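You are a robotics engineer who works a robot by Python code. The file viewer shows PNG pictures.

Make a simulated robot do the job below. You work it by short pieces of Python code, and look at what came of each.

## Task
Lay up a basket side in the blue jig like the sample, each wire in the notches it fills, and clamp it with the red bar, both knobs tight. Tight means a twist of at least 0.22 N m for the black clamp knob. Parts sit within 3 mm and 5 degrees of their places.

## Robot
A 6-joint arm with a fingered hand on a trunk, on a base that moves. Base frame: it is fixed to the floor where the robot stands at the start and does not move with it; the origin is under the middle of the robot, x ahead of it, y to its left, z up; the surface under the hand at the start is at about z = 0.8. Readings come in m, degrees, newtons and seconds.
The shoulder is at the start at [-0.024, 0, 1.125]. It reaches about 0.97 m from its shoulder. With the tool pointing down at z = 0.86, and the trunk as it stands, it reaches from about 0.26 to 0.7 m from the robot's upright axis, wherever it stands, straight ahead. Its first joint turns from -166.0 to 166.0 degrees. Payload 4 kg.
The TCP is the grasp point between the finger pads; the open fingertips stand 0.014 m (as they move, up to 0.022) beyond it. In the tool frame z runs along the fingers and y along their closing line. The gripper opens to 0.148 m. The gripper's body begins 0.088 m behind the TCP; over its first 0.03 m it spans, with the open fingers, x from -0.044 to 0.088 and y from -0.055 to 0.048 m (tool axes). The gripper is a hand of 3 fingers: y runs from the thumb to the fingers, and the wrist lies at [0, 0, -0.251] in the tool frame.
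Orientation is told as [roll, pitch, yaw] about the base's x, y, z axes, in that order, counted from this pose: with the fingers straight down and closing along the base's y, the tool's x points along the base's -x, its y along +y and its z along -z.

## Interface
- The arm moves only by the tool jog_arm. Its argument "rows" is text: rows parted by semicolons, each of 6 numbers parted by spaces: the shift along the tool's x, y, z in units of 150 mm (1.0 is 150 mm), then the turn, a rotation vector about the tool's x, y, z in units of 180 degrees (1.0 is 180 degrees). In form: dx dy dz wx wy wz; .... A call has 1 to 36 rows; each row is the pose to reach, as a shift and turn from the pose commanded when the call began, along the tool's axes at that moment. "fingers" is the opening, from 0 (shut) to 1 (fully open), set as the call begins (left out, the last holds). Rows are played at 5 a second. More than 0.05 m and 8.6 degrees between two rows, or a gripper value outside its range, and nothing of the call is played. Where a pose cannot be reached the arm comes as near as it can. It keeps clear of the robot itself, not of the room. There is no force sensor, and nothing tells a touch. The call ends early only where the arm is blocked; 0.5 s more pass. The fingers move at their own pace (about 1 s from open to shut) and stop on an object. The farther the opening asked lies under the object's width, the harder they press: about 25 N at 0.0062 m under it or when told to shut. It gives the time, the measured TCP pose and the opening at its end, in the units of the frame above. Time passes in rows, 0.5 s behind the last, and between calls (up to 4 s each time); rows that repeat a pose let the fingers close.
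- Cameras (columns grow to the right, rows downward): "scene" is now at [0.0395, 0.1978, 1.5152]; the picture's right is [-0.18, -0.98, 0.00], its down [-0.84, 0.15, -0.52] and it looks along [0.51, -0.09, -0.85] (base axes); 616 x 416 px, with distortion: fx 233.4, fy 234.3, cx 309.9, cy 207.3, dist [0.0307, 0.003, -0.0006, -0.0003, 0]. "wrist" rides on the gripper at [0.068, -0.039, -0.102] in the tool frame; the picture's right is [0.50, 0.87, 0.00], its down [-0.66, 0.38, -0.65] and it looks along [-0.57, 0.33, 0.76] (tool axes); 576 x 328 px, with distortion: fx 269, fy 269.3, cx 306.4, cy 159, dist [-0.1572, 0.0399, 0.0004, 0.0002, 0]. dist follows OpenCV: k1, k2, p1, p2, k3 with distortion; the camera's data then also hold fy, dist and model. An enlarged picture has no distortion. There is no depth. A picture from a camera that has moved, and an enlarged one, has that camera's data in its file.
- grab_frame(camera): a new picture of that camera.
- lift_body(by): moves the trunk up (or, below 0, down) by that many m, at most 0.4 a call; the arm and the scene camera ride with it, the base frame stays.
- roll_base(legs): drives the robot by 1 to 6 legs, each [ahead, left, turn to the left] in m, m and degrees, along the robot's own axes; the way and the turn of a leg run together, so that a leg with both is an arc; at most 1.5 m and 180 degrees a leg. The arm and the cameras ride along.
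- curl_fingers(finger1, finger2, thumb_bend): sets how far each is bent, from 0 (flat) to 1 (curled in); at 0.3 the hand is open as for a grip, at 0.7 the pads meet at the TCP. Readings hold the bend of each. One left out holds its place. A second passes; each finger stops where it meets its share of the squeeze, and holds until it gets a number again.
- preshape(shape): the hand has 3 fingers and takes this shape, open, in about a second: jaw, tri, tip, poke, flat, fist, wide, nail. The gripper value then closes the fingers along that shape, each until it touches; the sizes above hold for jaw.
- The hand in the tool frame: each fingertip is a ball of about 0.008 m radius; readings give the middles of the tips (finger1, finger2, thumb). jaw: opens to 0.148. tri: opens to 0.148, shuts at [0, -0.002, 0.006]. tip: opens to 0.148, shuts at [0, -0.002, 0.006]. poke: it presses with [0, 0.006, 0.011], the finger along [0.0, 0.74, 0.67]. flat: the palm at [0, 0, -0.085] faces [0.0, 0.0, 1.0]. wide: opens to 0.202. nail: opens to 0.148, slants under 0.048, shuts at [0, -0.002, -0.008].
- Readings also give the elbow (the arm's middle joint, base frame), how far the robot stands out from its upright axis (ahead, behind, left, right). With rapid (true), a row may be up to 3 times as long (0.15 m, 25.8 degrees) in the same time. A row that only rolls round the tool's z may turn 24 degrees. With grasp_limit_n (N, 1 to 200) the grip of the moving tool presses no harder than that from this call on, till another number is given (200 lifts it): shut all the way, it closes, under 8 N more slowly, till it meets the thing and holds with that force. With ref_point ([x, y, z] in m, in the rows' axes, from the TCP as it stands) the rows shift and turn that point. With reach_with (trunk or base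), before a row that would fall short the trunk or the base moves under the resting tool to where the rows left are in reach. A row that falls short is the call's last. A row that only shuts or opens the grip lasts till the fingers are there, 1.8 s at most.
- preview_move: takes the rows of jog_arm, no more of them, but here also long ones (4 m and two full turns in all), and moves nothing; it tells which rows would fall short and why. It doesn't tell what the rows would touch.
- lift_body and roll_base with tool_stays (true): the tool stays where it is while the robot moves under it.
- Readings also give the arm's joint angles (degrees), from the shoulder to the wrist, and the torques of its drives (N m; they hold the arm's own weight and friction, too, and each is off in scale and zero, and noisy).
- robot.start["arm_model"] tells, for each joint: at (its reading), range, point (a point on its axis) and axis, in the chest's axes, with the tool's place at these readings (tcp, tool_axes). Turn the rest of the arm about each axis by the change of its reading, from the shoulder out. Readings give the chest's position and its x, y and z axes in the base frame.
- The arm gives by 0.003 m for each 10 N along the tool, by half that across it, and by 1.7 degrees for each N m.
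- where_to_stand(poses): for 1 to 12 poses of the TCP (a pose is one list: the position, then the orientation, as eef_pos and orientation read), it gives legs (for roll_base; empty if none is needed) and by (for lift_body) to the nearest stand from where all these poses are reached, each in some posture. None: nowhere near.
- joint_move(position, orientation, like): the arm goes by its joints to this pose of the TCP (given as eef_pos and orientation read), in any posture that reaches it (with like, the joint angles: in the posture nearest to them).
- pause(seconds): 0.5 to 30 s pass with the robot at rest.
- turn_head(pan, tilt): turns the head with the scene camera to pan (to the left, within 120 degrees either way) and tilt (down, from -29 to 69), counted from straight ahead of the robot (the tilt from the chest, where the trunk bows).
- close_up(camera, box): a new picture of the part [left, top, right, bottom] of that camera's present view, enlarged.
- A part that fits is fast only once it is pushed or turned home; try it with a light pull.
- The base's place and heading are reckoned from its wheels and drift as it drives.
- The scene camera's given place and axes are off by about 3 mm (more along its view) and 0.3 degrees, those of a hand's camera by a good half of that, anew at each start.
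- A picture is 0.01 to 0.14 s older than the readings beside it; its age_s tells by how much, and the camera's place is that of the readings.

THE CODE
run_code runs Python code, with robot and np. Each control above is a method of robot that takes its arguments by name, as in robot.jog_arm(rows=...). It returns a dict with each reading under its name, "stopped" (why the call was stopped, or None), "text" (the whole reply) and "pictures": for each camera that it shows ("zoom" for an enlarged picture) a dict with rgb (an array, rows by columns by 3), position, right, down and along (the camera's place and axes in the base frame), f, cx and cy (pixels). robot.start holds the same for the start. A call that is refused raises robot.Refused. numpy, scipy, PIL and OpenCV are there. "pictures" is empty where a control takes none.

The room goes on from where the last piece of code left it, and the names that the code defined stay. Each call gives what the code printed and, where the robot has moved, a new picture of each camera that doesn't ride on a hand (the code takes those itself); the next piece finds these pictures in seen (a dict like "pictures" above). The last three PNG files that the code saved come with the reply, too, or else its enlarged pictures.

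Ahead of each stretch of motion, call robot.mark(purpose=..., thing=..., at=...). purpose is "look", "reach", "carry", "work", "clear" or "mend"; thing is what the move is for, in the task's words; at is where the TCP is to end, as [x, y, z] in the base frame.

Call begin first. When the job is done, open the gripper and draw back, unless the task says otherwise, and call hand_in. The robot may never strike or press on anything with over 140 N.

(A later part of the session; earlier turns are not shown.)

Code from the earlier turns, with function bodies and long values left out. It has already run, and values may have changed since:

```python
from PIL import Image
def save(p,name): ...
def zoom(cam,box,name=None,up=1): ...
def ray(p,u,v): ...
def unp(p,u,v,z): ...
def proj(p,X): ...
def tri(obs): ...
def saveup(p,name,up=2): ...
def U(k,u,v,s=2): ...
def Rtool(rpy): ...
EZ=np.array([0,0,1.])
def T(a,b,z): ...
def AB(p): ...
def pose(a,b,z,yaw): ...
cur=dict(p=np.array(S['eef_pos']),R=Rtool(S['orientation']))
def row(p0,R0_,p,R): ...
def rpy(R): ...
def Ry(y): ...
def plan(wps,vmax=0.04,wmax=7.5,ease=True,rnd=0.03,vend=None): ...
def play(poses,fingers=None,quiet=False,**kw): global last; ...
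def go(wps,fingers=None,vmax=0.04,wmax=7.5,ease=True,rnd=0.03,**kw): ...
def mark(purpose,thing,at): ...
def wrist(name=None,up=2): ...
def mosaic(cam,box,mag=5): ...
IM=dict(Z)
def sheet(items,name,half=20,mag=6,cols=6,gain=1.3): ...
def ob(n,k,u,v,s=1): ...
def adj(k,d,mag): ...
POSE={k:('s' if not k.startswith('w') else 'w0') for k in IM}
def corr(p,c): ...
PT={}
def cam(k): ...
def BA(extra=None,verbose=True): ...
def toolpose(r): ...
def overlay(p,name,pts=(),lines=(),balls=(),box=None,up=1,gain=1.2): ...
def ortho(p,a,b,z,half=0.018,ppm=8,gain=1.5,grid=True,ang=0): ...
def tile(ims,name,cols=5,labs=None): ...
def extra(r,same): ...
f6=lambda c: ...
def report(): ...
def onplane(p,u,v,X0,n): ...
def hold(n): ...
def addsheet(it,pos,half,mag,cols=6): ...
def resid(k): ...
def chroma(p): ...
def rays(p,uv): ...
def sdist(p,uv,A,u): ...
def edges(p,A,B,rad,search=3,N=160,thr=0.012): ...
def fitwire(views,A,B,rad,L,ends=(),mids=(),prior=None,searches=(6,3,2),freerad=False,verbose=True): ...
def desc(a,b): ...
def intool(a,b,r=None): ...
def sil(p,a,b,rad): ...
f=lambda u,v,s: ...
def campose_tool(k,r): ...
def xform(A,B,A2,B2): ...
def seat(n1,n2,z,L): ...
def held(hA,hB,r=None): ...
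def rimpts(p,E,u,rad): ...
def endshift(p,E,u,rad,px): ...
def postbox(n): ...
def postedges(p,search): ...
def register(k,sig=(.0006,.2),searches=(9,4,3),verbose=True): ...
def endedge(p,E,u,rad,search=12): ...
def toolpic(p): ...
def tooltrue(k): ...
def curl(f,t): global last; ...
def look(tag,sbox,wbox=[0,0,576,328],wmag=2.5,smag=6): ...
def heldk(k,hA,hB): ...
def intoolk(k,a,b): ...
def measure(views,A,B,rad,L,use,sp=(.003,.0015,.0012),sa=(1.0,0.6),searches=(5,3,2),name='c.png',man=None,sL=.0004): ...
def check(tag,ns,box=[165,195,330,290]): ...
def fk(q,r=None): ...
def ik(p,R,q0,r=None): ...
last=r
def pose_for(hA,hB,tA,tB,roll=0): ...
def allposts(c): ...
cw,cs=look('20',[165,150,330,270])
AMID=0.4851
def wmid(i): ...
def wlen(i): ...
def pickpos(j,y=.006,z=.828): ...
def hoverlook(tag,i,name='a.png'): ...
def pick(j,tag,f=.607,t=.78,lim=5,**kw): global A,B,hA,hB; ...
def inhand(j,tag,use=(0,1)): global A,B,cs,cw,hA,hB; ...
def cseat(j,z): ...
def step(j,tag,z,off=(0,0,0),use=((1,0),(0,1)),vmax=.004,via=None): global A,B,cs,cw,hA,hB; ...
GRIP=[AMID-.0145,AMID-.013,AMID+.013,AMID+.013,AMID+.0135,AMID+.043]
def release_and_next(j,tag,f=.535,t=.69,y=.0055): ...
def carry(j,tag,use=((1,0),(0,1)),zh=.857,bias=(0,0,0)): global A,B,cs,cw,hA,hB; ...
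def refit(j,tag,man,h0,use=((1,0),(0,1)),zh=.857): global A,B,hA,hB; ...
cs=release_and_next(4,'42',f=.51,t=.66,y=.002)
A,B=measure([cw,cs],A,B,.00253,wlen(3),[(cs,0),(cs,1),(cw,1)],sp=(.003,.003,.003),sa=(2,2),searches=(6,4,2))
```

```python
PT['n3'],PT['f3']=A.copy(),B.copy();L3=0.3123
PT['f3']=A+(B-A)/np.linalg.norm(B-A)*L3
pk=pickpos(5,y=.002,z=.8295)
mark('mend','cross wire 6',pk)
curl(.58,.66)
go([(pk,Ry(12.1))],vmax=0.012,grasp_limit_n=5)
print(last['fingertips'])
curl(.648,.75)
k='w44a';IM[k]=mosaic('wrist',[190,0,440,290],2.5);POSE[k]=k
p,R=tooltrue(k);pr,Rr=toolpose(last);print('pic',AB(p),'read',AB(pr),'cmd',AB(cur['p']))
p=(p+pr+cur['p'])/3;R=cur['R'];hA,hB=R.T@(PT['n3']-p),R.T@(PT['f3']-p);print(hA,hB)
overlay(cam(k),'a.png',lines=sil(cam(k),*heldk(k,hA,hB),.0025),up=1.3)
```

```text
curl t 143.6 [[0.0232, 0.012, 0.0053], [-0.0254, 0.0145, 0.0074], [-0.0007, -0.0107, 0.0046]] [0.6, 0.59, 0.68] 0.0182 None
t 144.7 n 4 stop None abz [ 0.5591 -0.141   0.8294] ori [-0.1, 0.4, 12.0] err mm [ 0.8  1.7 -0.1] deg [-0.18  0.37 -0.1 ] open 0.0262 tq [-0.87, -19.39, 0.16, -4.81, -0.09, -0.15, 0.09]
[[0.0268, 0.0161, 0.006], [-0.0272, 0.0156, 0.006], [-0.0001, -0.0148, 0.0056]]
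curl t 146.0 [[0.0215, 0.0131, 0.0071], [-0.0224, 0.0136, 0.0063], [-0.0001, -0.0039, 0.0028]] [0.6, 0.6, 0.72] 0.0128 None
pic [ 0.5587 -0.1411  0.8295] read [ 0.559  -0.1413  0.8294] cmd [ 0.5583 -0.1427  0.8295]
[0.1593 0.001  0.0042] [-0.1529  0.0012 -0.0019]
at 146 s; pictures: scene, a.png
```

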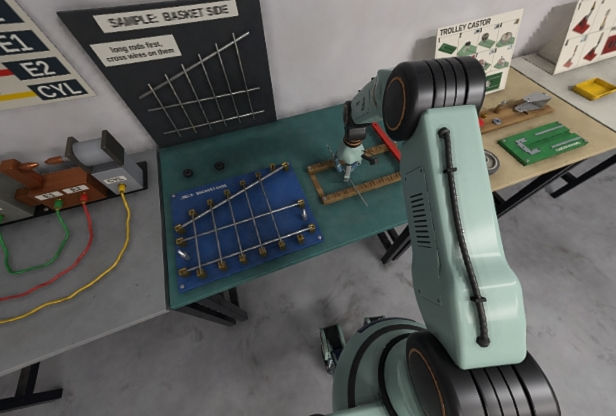

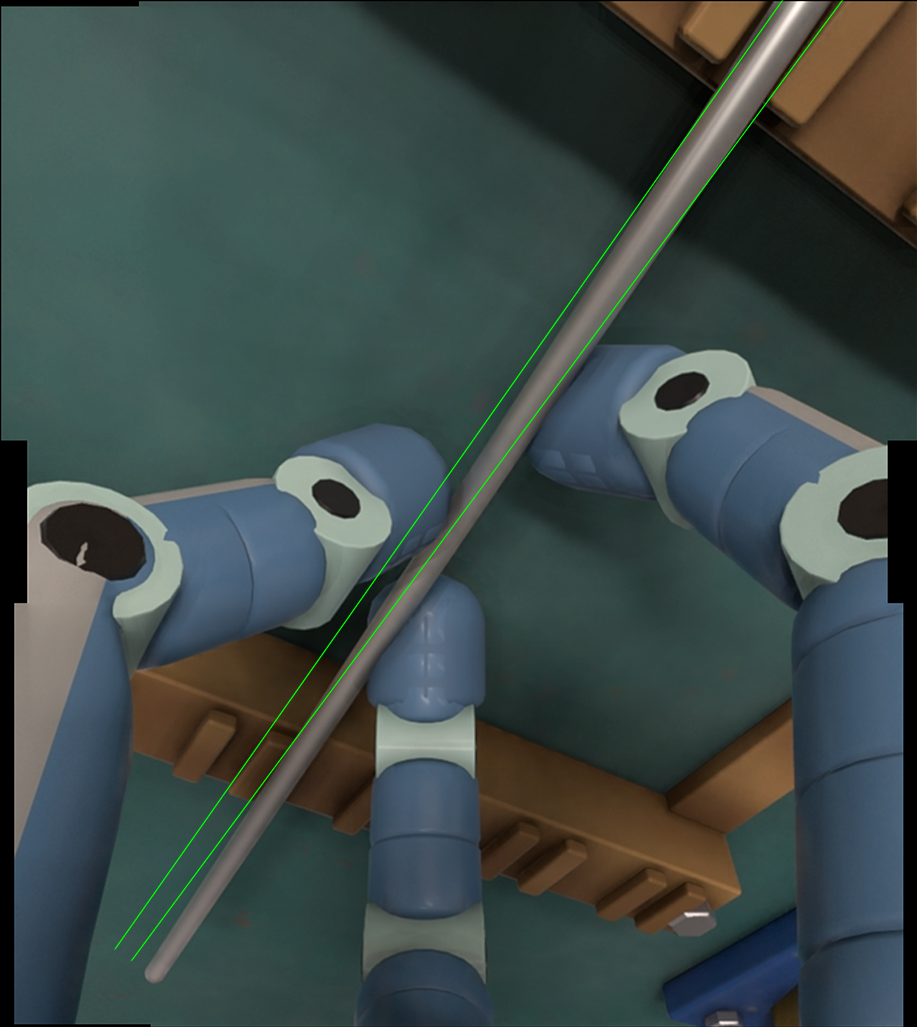

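```python
mark('carry','cross wire 6',T(GRIP[5],.106,.845))
r=go([(cur['p']+[0,0,.03],cur['R'])],vmax=0.012);print(r['fingertips'],r['bend'])
k='w44b';IM[k]=mosaic('wrist',[190,0,440,300],2.5);POSE[k]=k
IM['s44b']=mosaic('scene',[280,120,410,225],6);POSE['s44b']='s';cs=register('s44b',(.0003,.03),verbose=False);cw=cam(k)
A,B=heldk(k,hA,hB)
tile([Image.fromarray(overlay(cs,None,pts=[A,B],lines=sil(cs,A,B,.0025),up=1)),Image.fromarray(overlay(cw,None,pts=[A,B],lines=sil(cw,A,B,.0025),up=.75))],'b.png',2)
```

```text
t 147.3 n 5 stop None abz [ 0.5592 -0.1414  0.8598] ori [-0.1, 0.3, 12.0] err mm [0.9 1.3 0.3] deg [-0.16  0.27 -0.1 ] open 0.0113 tq [-0.25, -18.88, 0.1, -5.54, -0.03, -0.04, 0.08]
[[0.0207, 0.013, 0.0072], [-0.0213, 0.0131, 0.0066], [0.0005, -0.0029, 0.0035]] [0.61, 0.61, 0.72]
at 147 s; pictures: scene, b.png
```

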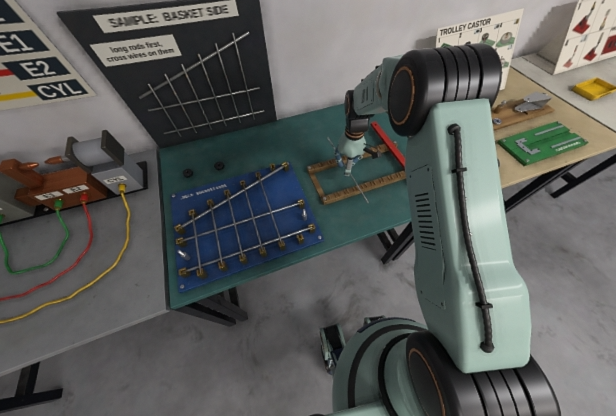

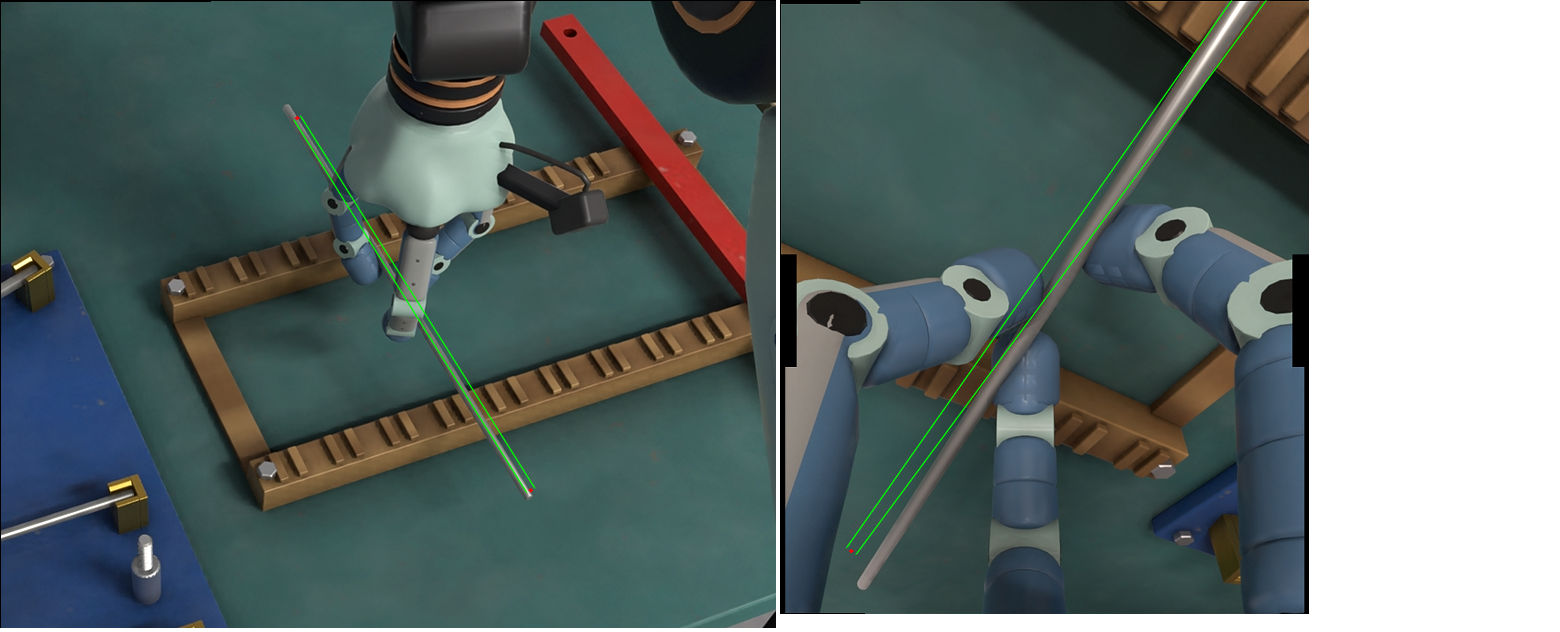

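```python
A,B=fitwire([cw,cs],A,B,.00253,L3,mids=[(cw,(1243-780)/.75,3/.75),(cw,(863-780)/.75,584/.75)],ends=[(cs,0,528,495),(cs,1,287,108)],searches=())
A,B=measure([cw,cs],A,B,.00253,L3,[(cs,0),(cw,1)],sp=(.003,.003,.003),sa=(2,2),searches=(6,4,2),name='a.png');hA,hB=intoolk('w44b',A,B)
assert abs(hA[1]+hB[1])/2<.008 and abs(hA[2]+hB[2])/2<.005
h0=(hA.copy(),hB.copy())
carry(5,'45',zh=.859,bias=(-.0003,-.0008,0))
```

```text
rad 0.00253
  A [ 0.4001 -0.1466  0.8475] B [ 0.7109 -0.129   0.8714] mid [ 0.5555 -0.1378  0.8594] yaw 13.84 pitch 4.4
  dx mm [-0.4 -0.2 -0.3] deg [0.08 0.51] dL,dr [0.07 0.   0.  ] sd [0.4 0.1 0.3] [0.1  0.13] edges [234, 253] endres [-0.1 -0.2] cost 1.5
  A [ 0.3998 -0.147   0.8457] B [ 0.7105 -0.1289  0.8724] mid [ 0.5551 -0.1379  0.8591] yaw 13.92 pitch 4.9
  in tool [ 0.1584 -0.0007  0.0141] [-0.1525  0.0094 -0.0141] mid [ 0.003   0.0043 -0.    ]  true-cmd [-0.1  0.5 -0.4]
t 149.9 n 11 stop None abz [0.5189 0.1074 0.8582] ori [0.1, 5.0, 9.3] err mm [-0.8  2.4 -0.5] deg [ 0.21 -0.14  0.4 ] open 0.0113 tq [-1.31, -18.52, 0.23, -4.75, 0.07, -0.13, 0.04]
[[0.0207, 0.013, 0.0072], [-0.0213, 0.0131, 0.0066], [0.0005, -0.0029, 0.0035]]
  reg w45 57 [ 0.05 -0.75 -0.12 -0.04 -0.01 -0.14] med 0.05 mad 0.28
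  reg s45 182 [ 0.05  0.09  0.16 -0.    0.02 -0.  ] med 0.01 mad 0.25
  A [0.3601 0.1098 0.8568] B [0.6724 0.1127 0.8582] mid [0.5163 0.1113 0.8575] yaw 11.12 pitch 0.25
  dx mm [-0.3 -0.   0.4] deg [-0.13 -0.04] dL,dr [0.05 0.01 0.04] sd [0.4 0.1 0.4] [0.09 0.14] edges [227, 189] endres [-0.2 -0. ] cost 2.1
  A [0.3598 0.1102 0.8573] B [0.6721 0.1123 0.8584] mid [0.5159 0.1113 0.8579] yaw 10.99 pitch 0.2
  in tool [ 0.1588 -0.0004  0.0136] [-0.1522  0.009  -0.0143] mid [ 0.0033  0.0043 -0.0003]  true-cmd [-0.6  1.9 -1.5]
  off target: near [-1.3  0.4 -1.7] far [-1.3  1.7 -0.6]
at 150 s; pictures: scene, a.png, c.png, b.png
```

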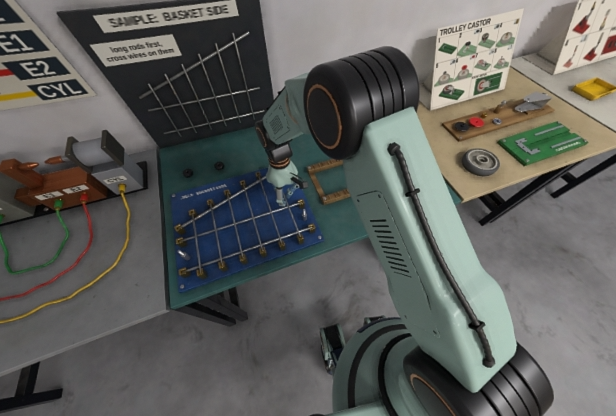

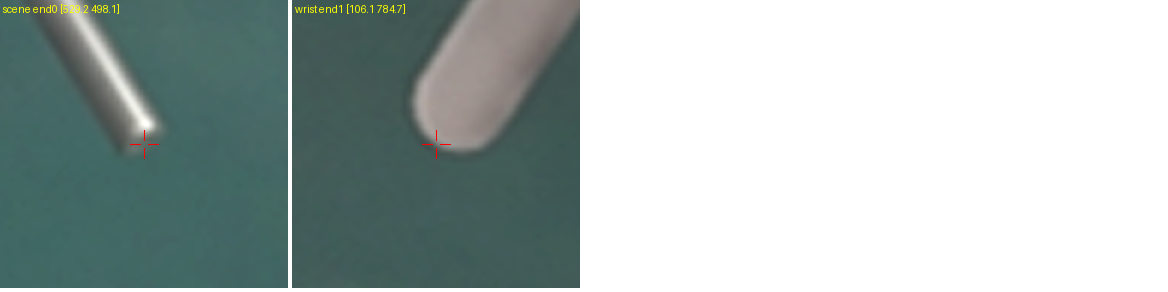

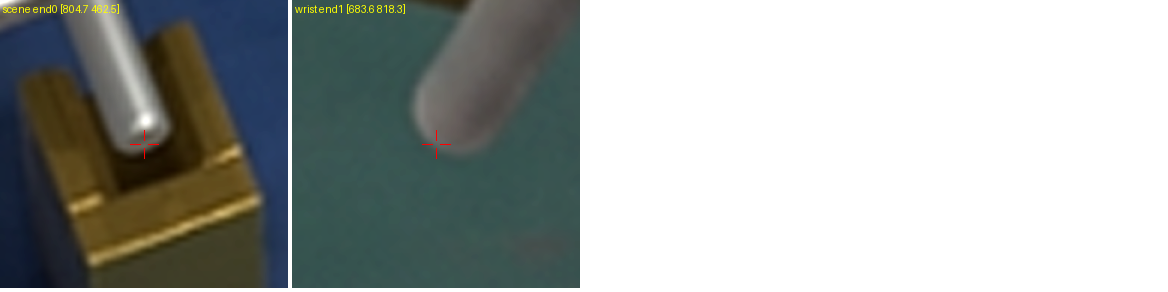

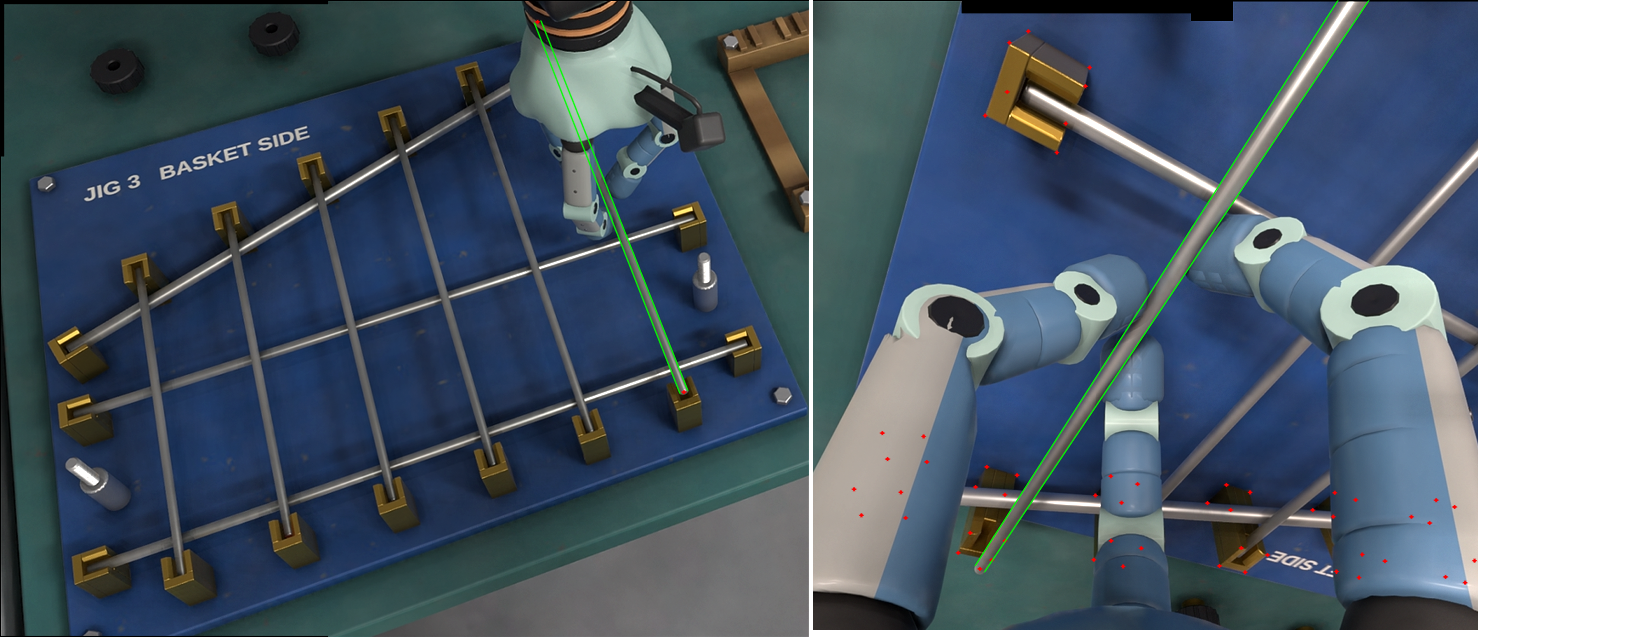

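```python
step(5,'46',.8445,via=.8545,vmax=.0035,off=(-0.0001,.0002,-.0004),use=())
p,R=tooltrue('w46');print([AB(p+R@np.array(t)) for t in last['fingertips']])
```

```text
t 151.6 n 7 stop None abz [0.5218 0.1048 0.8451] ori [0.2, 5.4, 8.7] err mm [0.9 0.7 0.2] deg [0.28 0.07 0.02] open 0.0112 tq [-1.4, -18.55, 0.17, -4.65, -0.11, -0.03, 0.14]
[[0.0207, 0.013, 0.0072], [-0.0213, 0.0131, 0.0066], [0.0005, -0.0029, 0.0035]]
  reg w46 58 [ 0.27  0.16  0.24 -0.11 -0.02 -0.15] med 0.03 mad 0.25
  reg s46 185 [ 0.05  0.12  0.13 -0.    0.02 -0.  ] med 0.02 mad 0.25
  dx mm [-0.   0.3  0.5] deg [0.23 0.02] dL,dr [0.   0.01 0.04] sd [0.7 0.2 0.4] [0.12 0.29] edges [216, 190] endres [] cost 2.4
  A [0.3617 0.109  0.8451] B [0.674  0.11   0.8445] mid [0.5178 0.1095 0.8448] yaw 10.78 pitch -0.1
  in tool [ 0.1588 -0.0007  0.0132] [-0.1521  0.01   -0.0149] mid [ 0.0034  0.0046 -0.0008]  true-cmd [ 0.1  0.6 -1.3]
  off target: near [ 0.6 -0.7  0.6] far [ 0.6 -0.6  0. ]
[array([0.5001, 0.1184, 0.8384]), array([0.5419, 0.1172, 0.8352]), array([0.52  , 0.1019, 0.8402])]
at 152 s; pictures: scene, c.png
```

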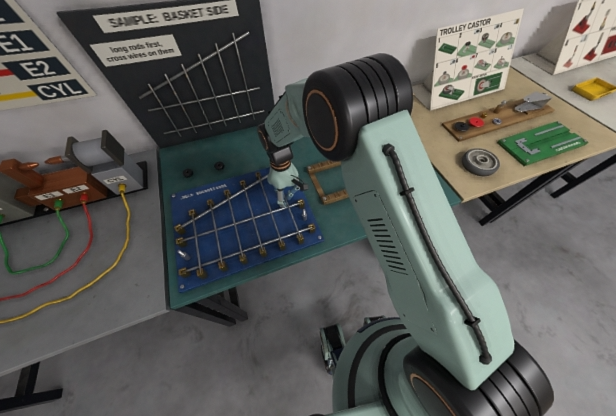

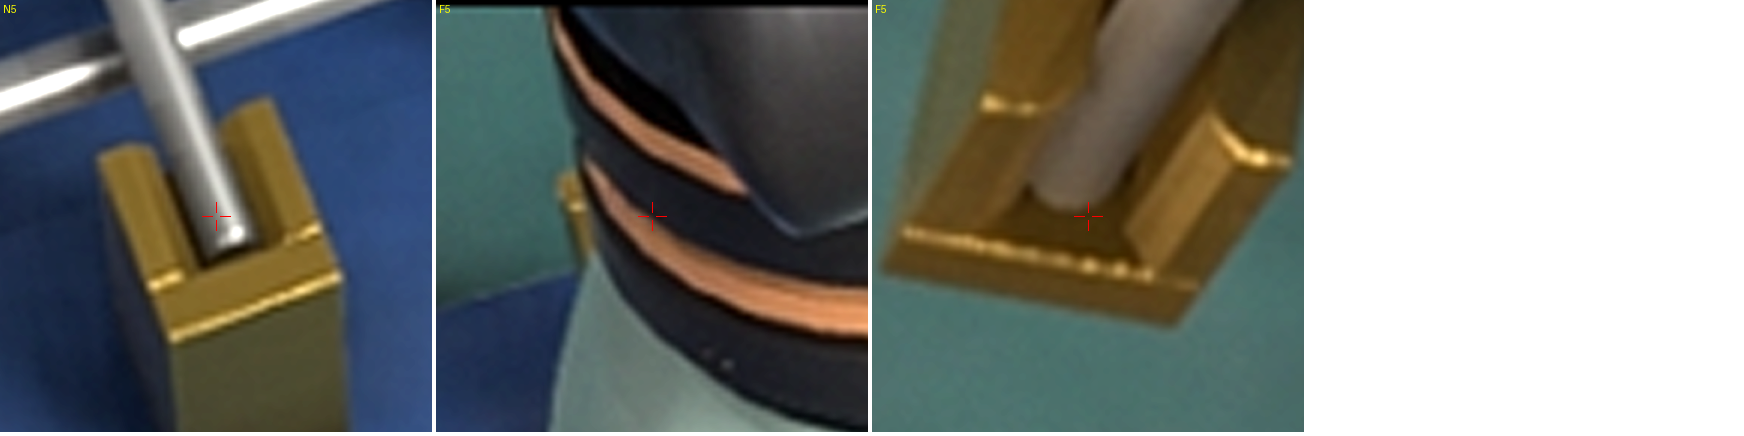

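```python
mark('clear','cross wire 6',cur['p']+[0,0,.05])
r=robot.curl_fingers(finger1=.60,finger2=.585,thumb_bend=.63);last=r;print(r['fingertips'])
p0,Rc=cur['p'].copy(),cur['R'].copy()
r=play([(p0+T(0,.001,0),Rc),(p0+T(.001,.003,.002),Rc),(p0+T(.001,.004,.009),Rc),(p0+T(.001,.004,.024),Rc)]);print(r['fingertips'])
BARC=(PT['barF']+PT['barN'])/2;d=PT['barF']-PT['barN'];BY=np.degrees(np.arctan2(d[1],d[0]));print(AB(BARC),BY)
pk=BARC+T(0,.0064,0);pk[2]=.8365
mark('reach','red bar',pk)
r=go([(p0+T(.001,0,.058),Rc),(pk+[0,0,.065],Ry(BY)),(pk+[0,0,.03],Ry(BY))],fingers=.42,vmax=.04,rnd=.035)
print(r['fingertips'])
k='w47';IM[k]=mosaic('wrist',[100,0,500,328],2.5);POSE[k]=k
cs=check('47',['N%d'%i for i in range(6)]+['F%d'%i for i in range(6)],[165,155,325,285])
overlay(cam(k),'a.png',pts=[PT['barF'],PT['rb_fr'],PT['rb_fl']],up=1.0)
saveup(cs,'b.png',1.5)
```

```text
[[0.0207, 0.0129, 0.0063], [-0.0238, 0.0149, 0.0067], [-0.0002, -0.0101, 0.0028]]
t 154.2 n 4 stop None abz [0.5218 0.1092 0.8678] ori [0.2, 5.4, 8.7] err mm [-0.1  1.1 -1.1] deg [0.28 0.07 0.02] open 0.0259 tq [-1.32, -17.96, 0.45, -5.59, 0.06, 0.02, 0.05]
[[0.0214, 0.0138, 0.0062], [-0.0261, 0.0146, 0.0066], [-0.0005, -0.0206, 0.0066]]
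[ 0.5563 -0.3681  0.8351] 10.78169604121635
t 157.9 n 16 stop None abz [ 0.5572 -0.3609  0.8655] ori [0.2, 0.0, 10.9] err mm [ 0.9  0.9 -1. ] deg [0.2  0.04 0.12] open 0.0607 tq [0.31, -21.22, -0.15, -6.21, -0.18, -0.19, 0.16]
[[0.0345, 0.0187, 0.0054], [-0.0337, 0.0197, 0.006], [-0.0007, -0.0392, 0.0061]]
at 158 s; pictures: scene, c.png, a.png, b.png
```

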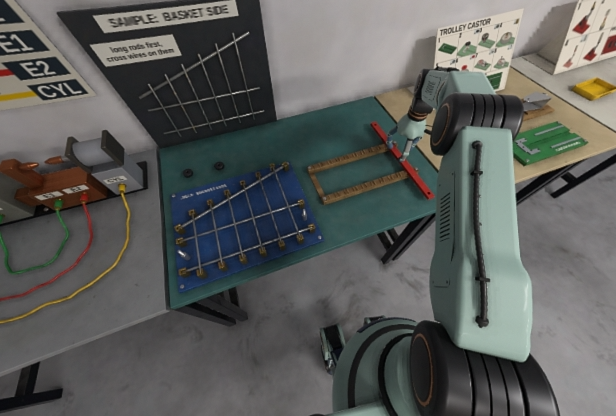

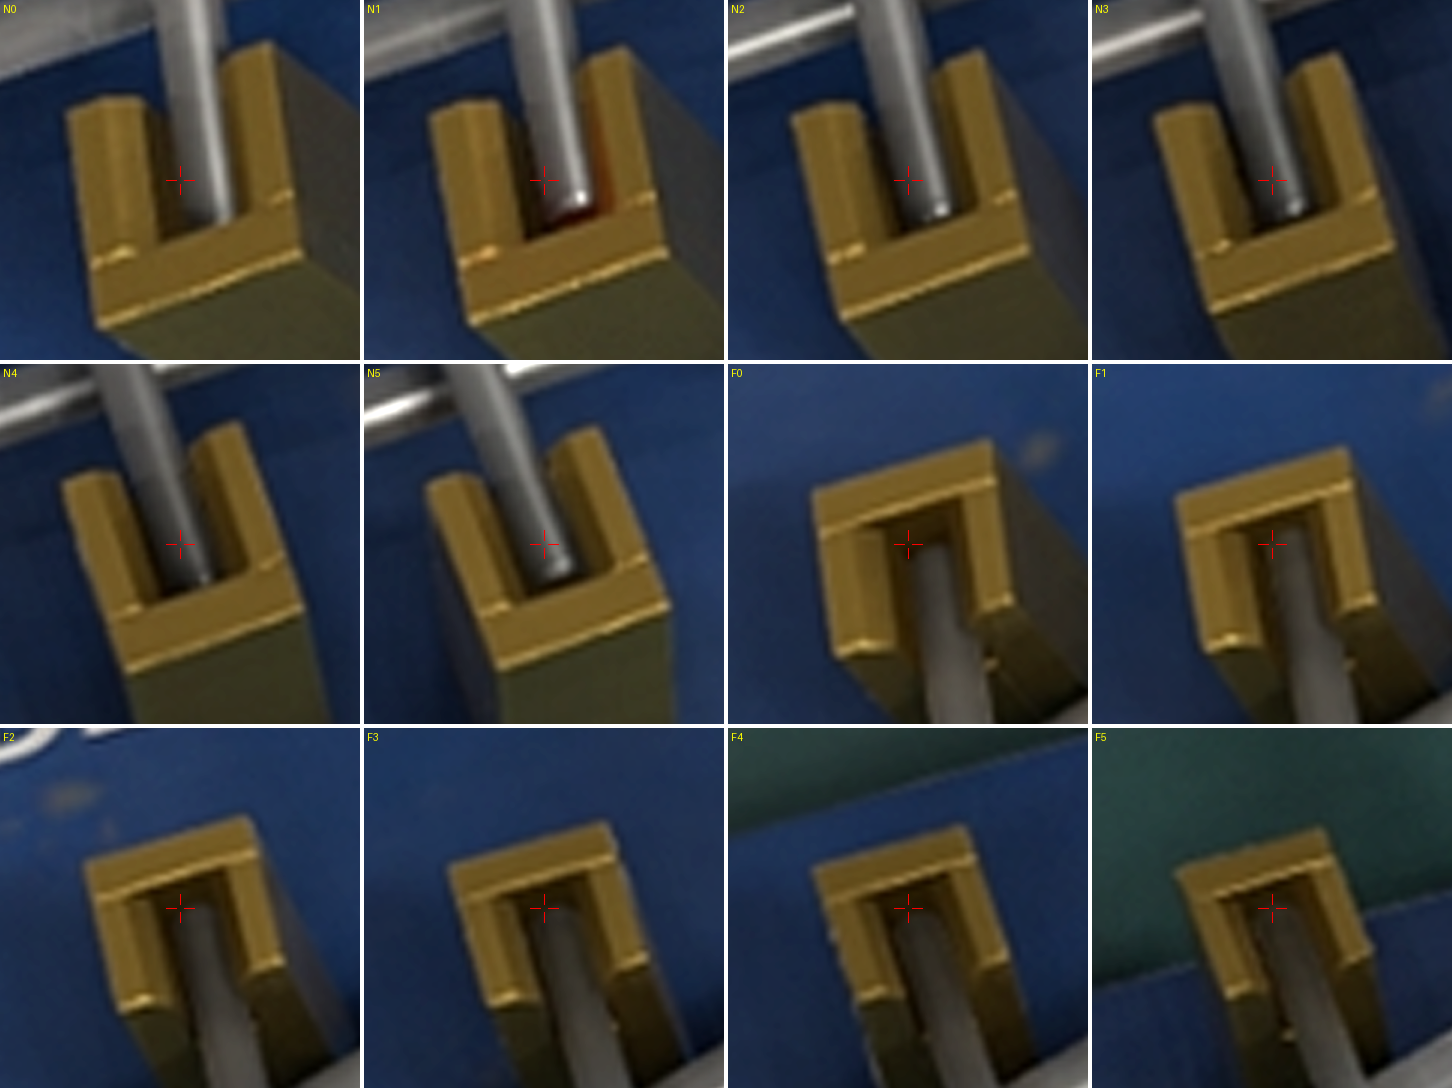

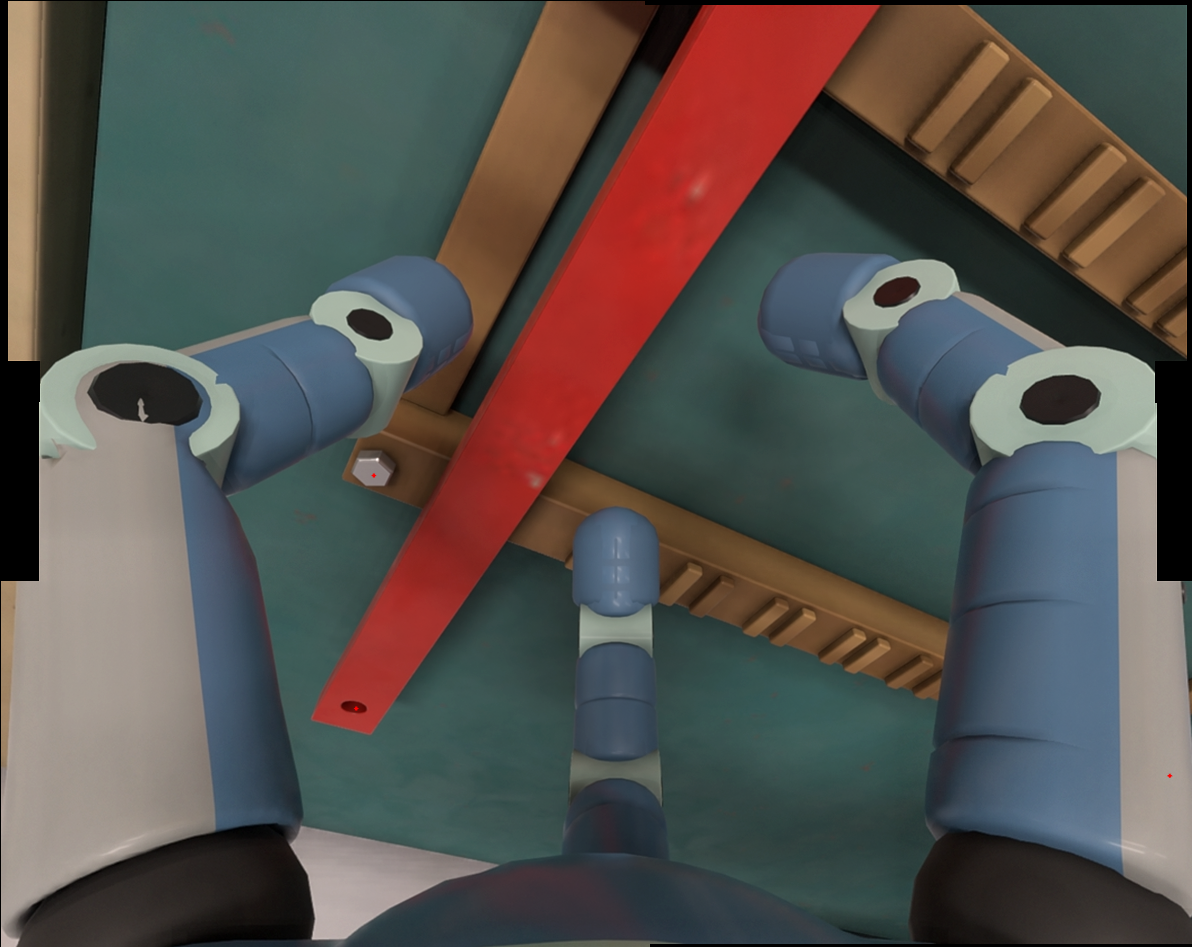

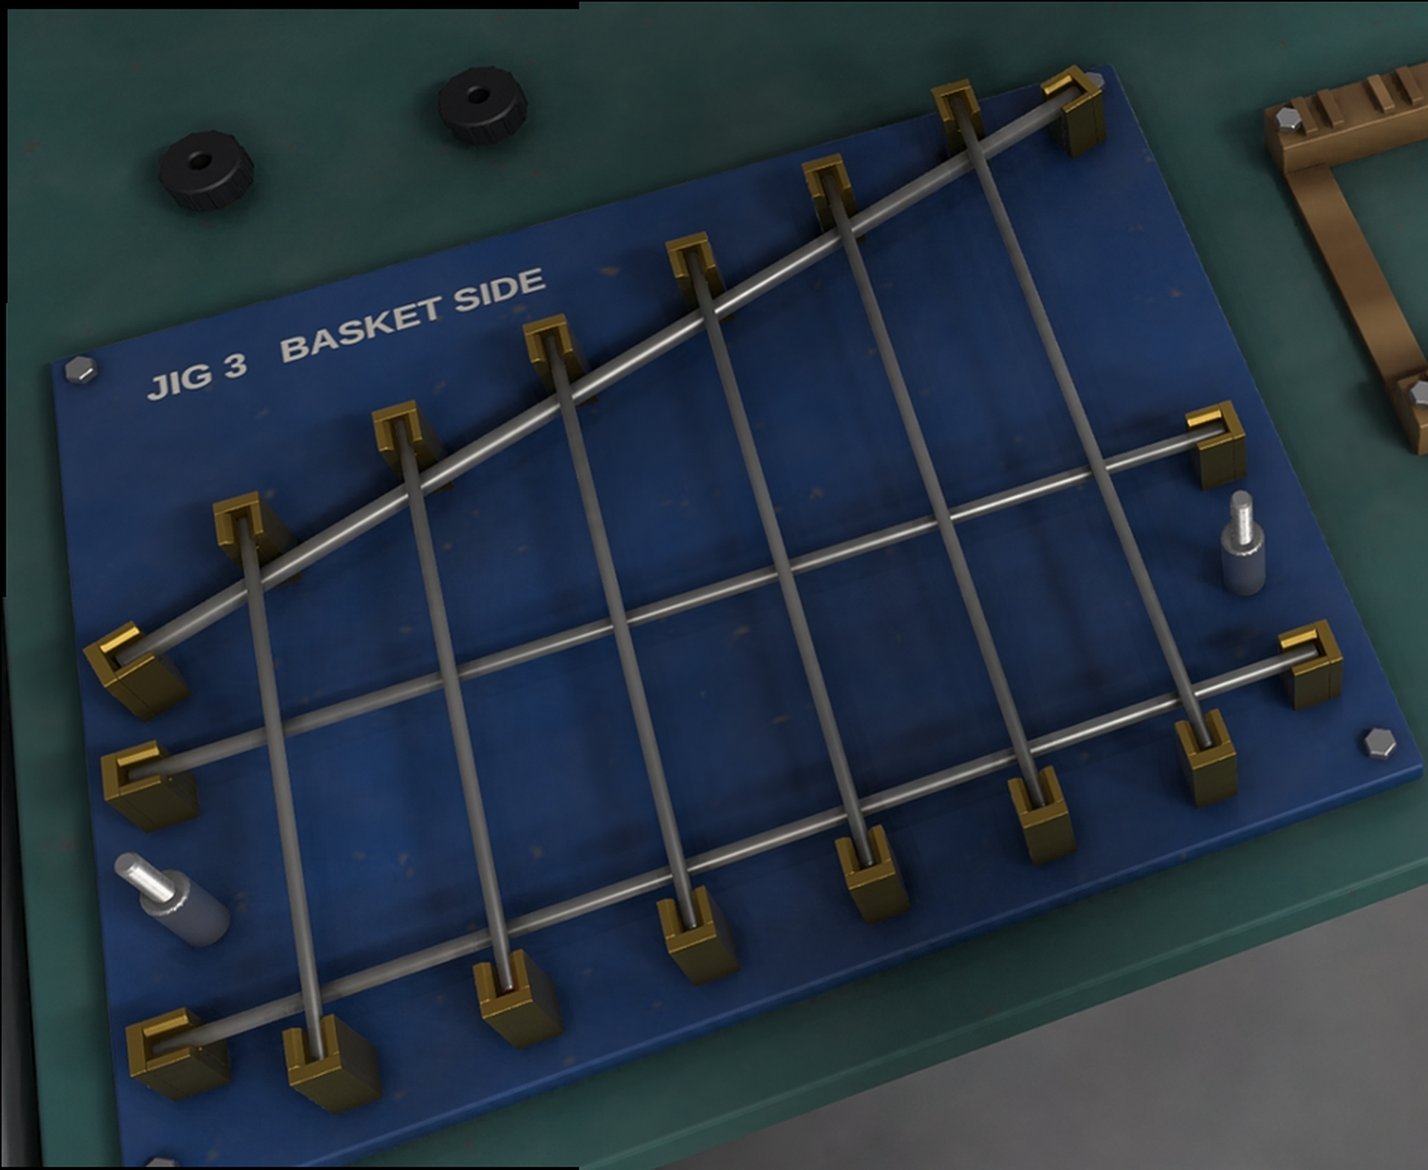

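```python
pk=BARC+T(-.0008,.0058,0);pk[2]=.8363
r=go([(pk,Ry(BY))],vmax=.012,grasp_limit_n=25)
r=play(hold(2),fingers=0);print(r['fingertips'],r['bend'])
k='w48';IM[k]=mosaic('wrist',[120,0,460,328],2.5);POSE[k]=k
def barbox(hN,hF,up=EZ):
    u=(hF-hN)/np.linalg.norm(hF-hN);v=np.cross(up,u);v/=np.linalg.norm(v);w=np.cross(u,v)
    a,b=hN-u*.018,hF+u*.018
    return [[a+v*s*.012-w*z+(b-a)*t for t in np.linspace(0,1,30)] for s in (1,-1) for z in (0,.012)]
def vis(c,Ls): return [[x for x in L if (x-c['position'])@c['along']>.03] for L in Ls]
overlay(cam(k),'a.png',pts=[PT['barF'],PT['rb_fr']],lines=vis(cam(k),barbox(PT['barN'],PT['barF'])),up=1.1)
print(AB(tooltrue(k)[0]))
```

```text
t 159.1 n 5 stop None abz [ 0.5552 -0.3614  0.836 ] ori [0.2, 0.1, 10.9] err mm [-0.3  0.9 -0.3] deg [0.18 0.14 0.12] open 0.0607 tq [1.17, -21.28, 0.19, -6.03, -0.05, -0.2, 0.01]
t 160.8 n 2 stop None abz [ 0.5552 -0.3614  0.8358] ori [0.2, 0.0, 10.8] err mm [-0.3  0.9 -0.5] deg [0.2  0.04 0.02] open 0.0293 tq [0.7, -21.69, 0.13, -7.16, -0.19, -0.31, 0.07]
[[0.0103, 0.0112, 0.0029], [-0.0137, 0.0111, 0.0025], [0.0, -0.0236, 0.0061]] [0.67, 0.66, 0.61]
[ 0.5567 -0.3628  0.835 ]
at 161 s; pictures: scene, a.png
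```

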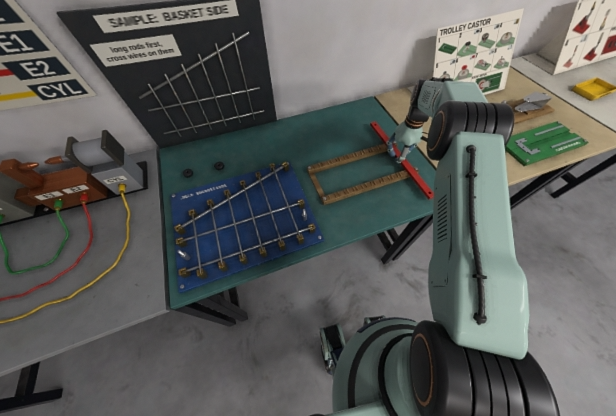

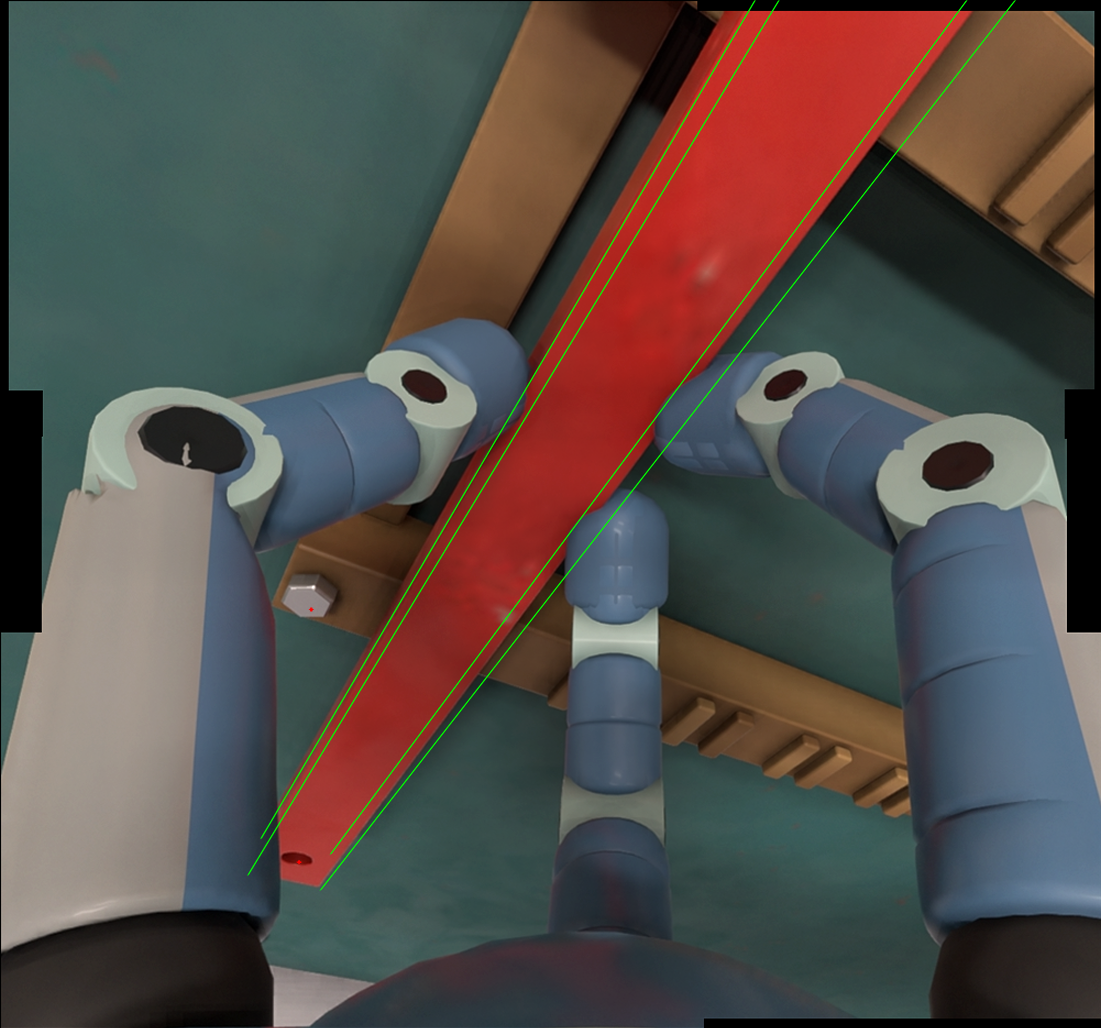

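```python
mark('carry','red bar',T(.441,.26,.858))
r=go([(cur['p']+[0,0,.012],cur['R'])],vmax=.005);print(r['fingertips'],r['bend'])
k='w49';IM[k]=mosaic('wrist',[120,0,460,328],2.5);POSE[k]=k
IM['s49']=mosaic('scene',[290,110,445,215],6);POSE['s49']='s';cs=cam('s49')
up=np.array([0,0,.012])
overlay(cam(k),'a.png',pts=[PT['barF']+up,PT['rb_fr']],lines=vis(cam(k),barbox(PT['barN']+up,PT['barF']+up)),up=1.0)
overlay(cs,'b.png',pts=[PT['barF']+up,PT['barN']+up,PT['rb_fr']],up=1.6)
```

```text
t 162.1 n 5 stop None abz [ 0.5578 -0.3618  0.8488] ori [0.2, 0.0, 10.9] err mm [2.3 0.6 0.5] deg [0.2  0.04 0.12] open 0.0269 tq [0.91, -22.71, 0.09, -7.93, -0.11, -0.05, 0.1]
[[0.005, 0.0099, 0.0003], [-0.0075, 0.01, 0.0006], [0.0, -0.0236, 0.0061]] [0.71, 0.7, 0.61]
at 162 s; pictures: scene, a.png, b.png
```

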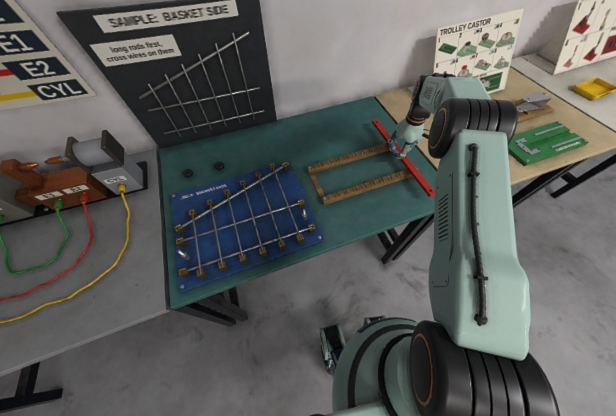

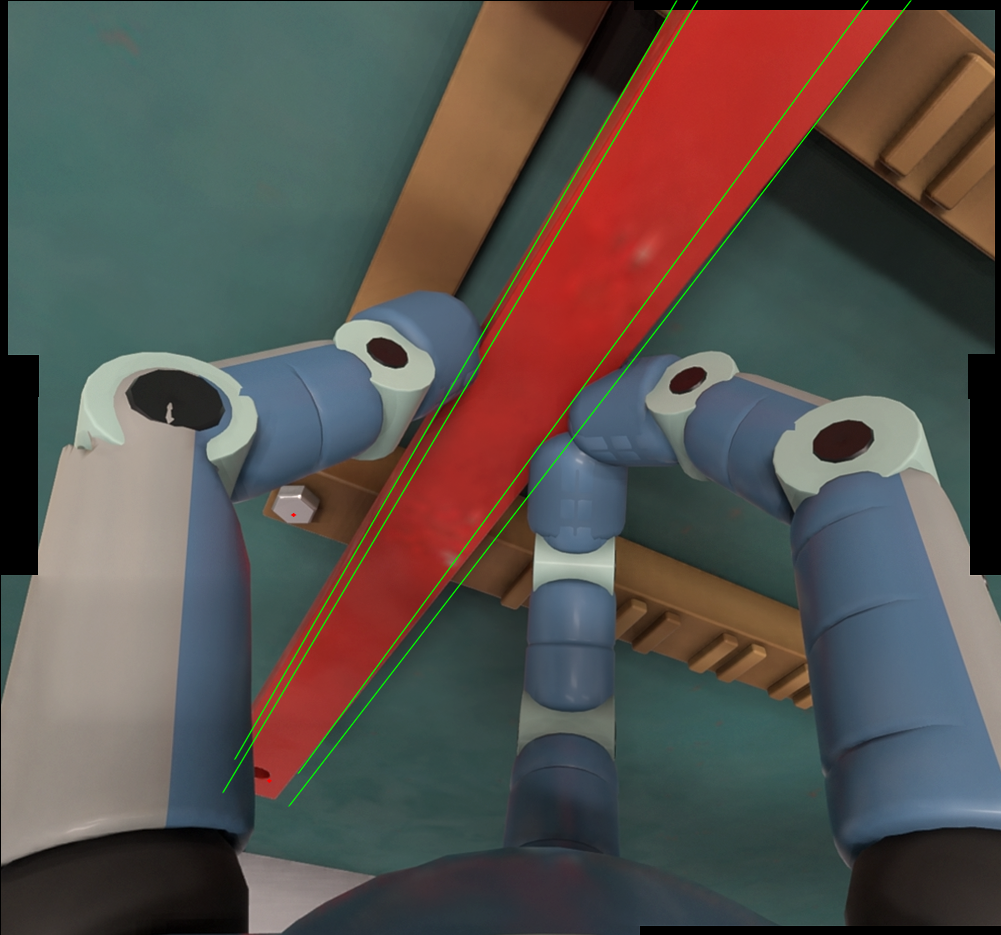

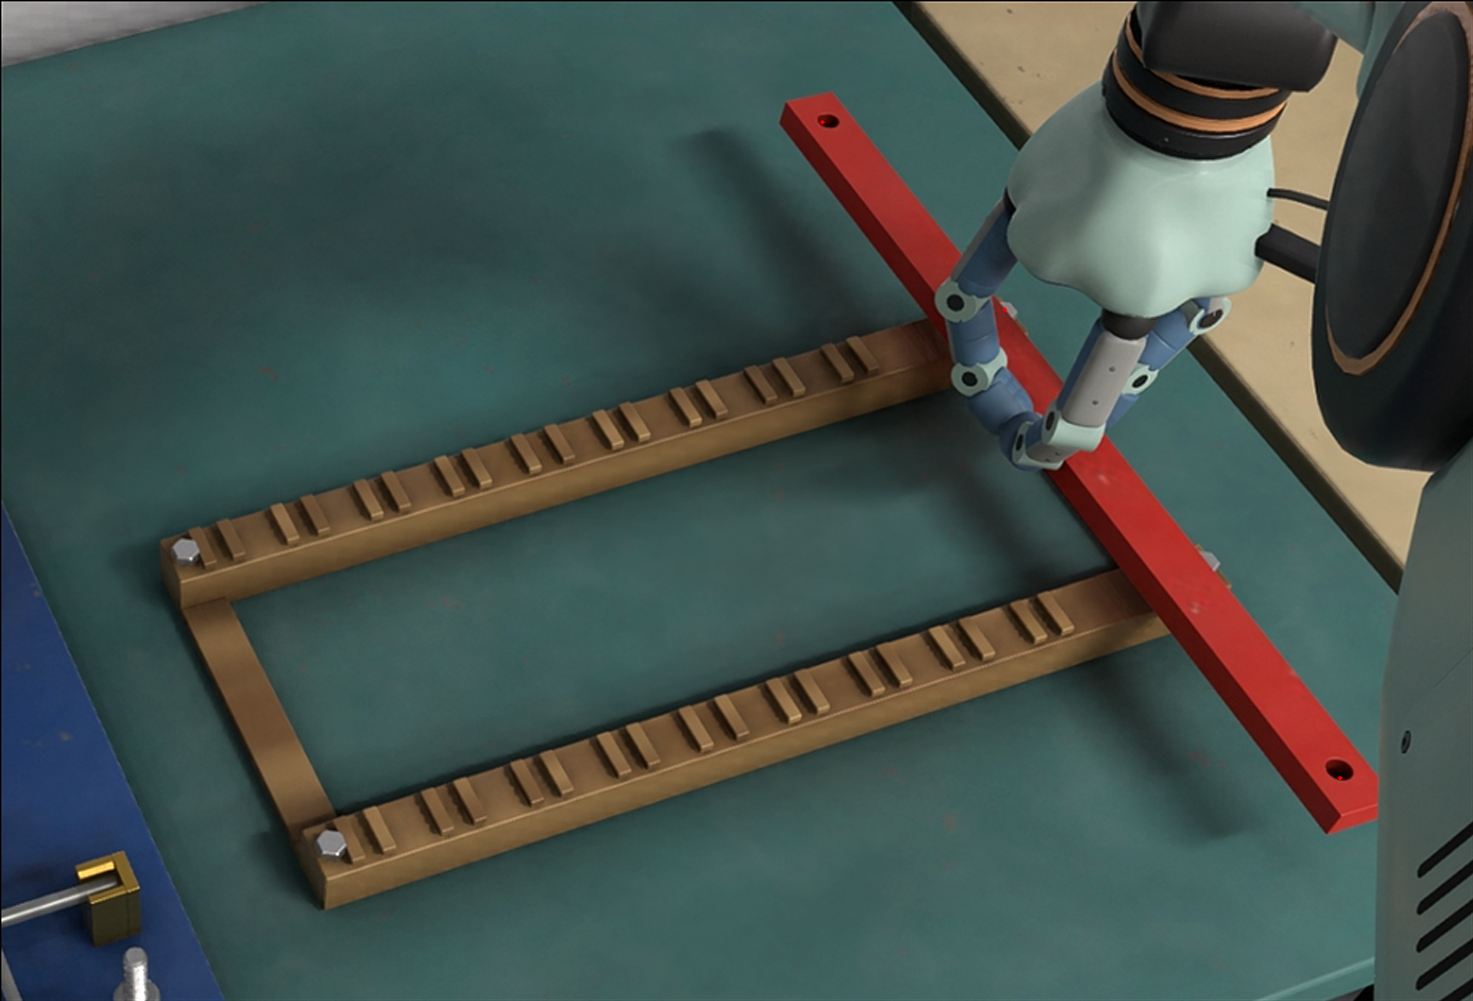

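```python
mark('mend','red bar',pk)
r=go([(cur['p']+[0,0,-.0125],cur['R'])],vmax=.005);print(r['fingertips'])
r=play(hold(2),fingers=.55,grasp_limit_n=10);print(r['fingertips'])
k='w50';IM[k]=mosaic('wrist',[100,0,500,328],2.5);POSE[k]=k
IM['s50']=mosaic('scene',[290,110,445,215],6);POSE['s50']='s';cs=cam('s50')
overlay(cam(k),'a.png',pts=[PT['barF'],PT['rb_fr']],lines=vis(cam(k),barbox(PT['barN'],PT['barF'])),up=1.0)
sheet([(n,c,*proj(c,PT[n])[0]) for n,c in [('barF',cs),('barN',cs),('barF',cam(k)),('rb_fr',cam(k))]],'c.png',half=24,mag=6,cols=4)
```

```text
t 163.4 n 5 stop None abz [ 0.5566 -0.3616  0.8371] ori [0.2, 0.0, 10.9] err mm [1.1 0.8 1.3] deg [0.2  0.04 0.12] open 0.0269 tq [1.09, -22.95, 0.01, -6.73, -0.18, -0.12, 0.09]
[[0.005, 0.0099, 0.0003], [-0.0075, 0.01, 0.0006], [0.0, -0.0236, 0.0061]]
t 164.7 n 2 stop None abz [ 0.5565 -0.3616  0.837 ] ori [0.2, 0.0, 10.9] err mm [1.  0.7 1.2] deg [0.2  0.04 0.12] open 0.0818 tq [0.45, -21.14, -0.2, -6.19, -0.08, -0.09, 0.14]
[[0.0419, 0.0246, 0.0058], [-0.041, 0.0245, 0.006], [-0.0006, -0.0495, 0.0054]]
at 165 s; pictures: scene, a.png, c.png
```

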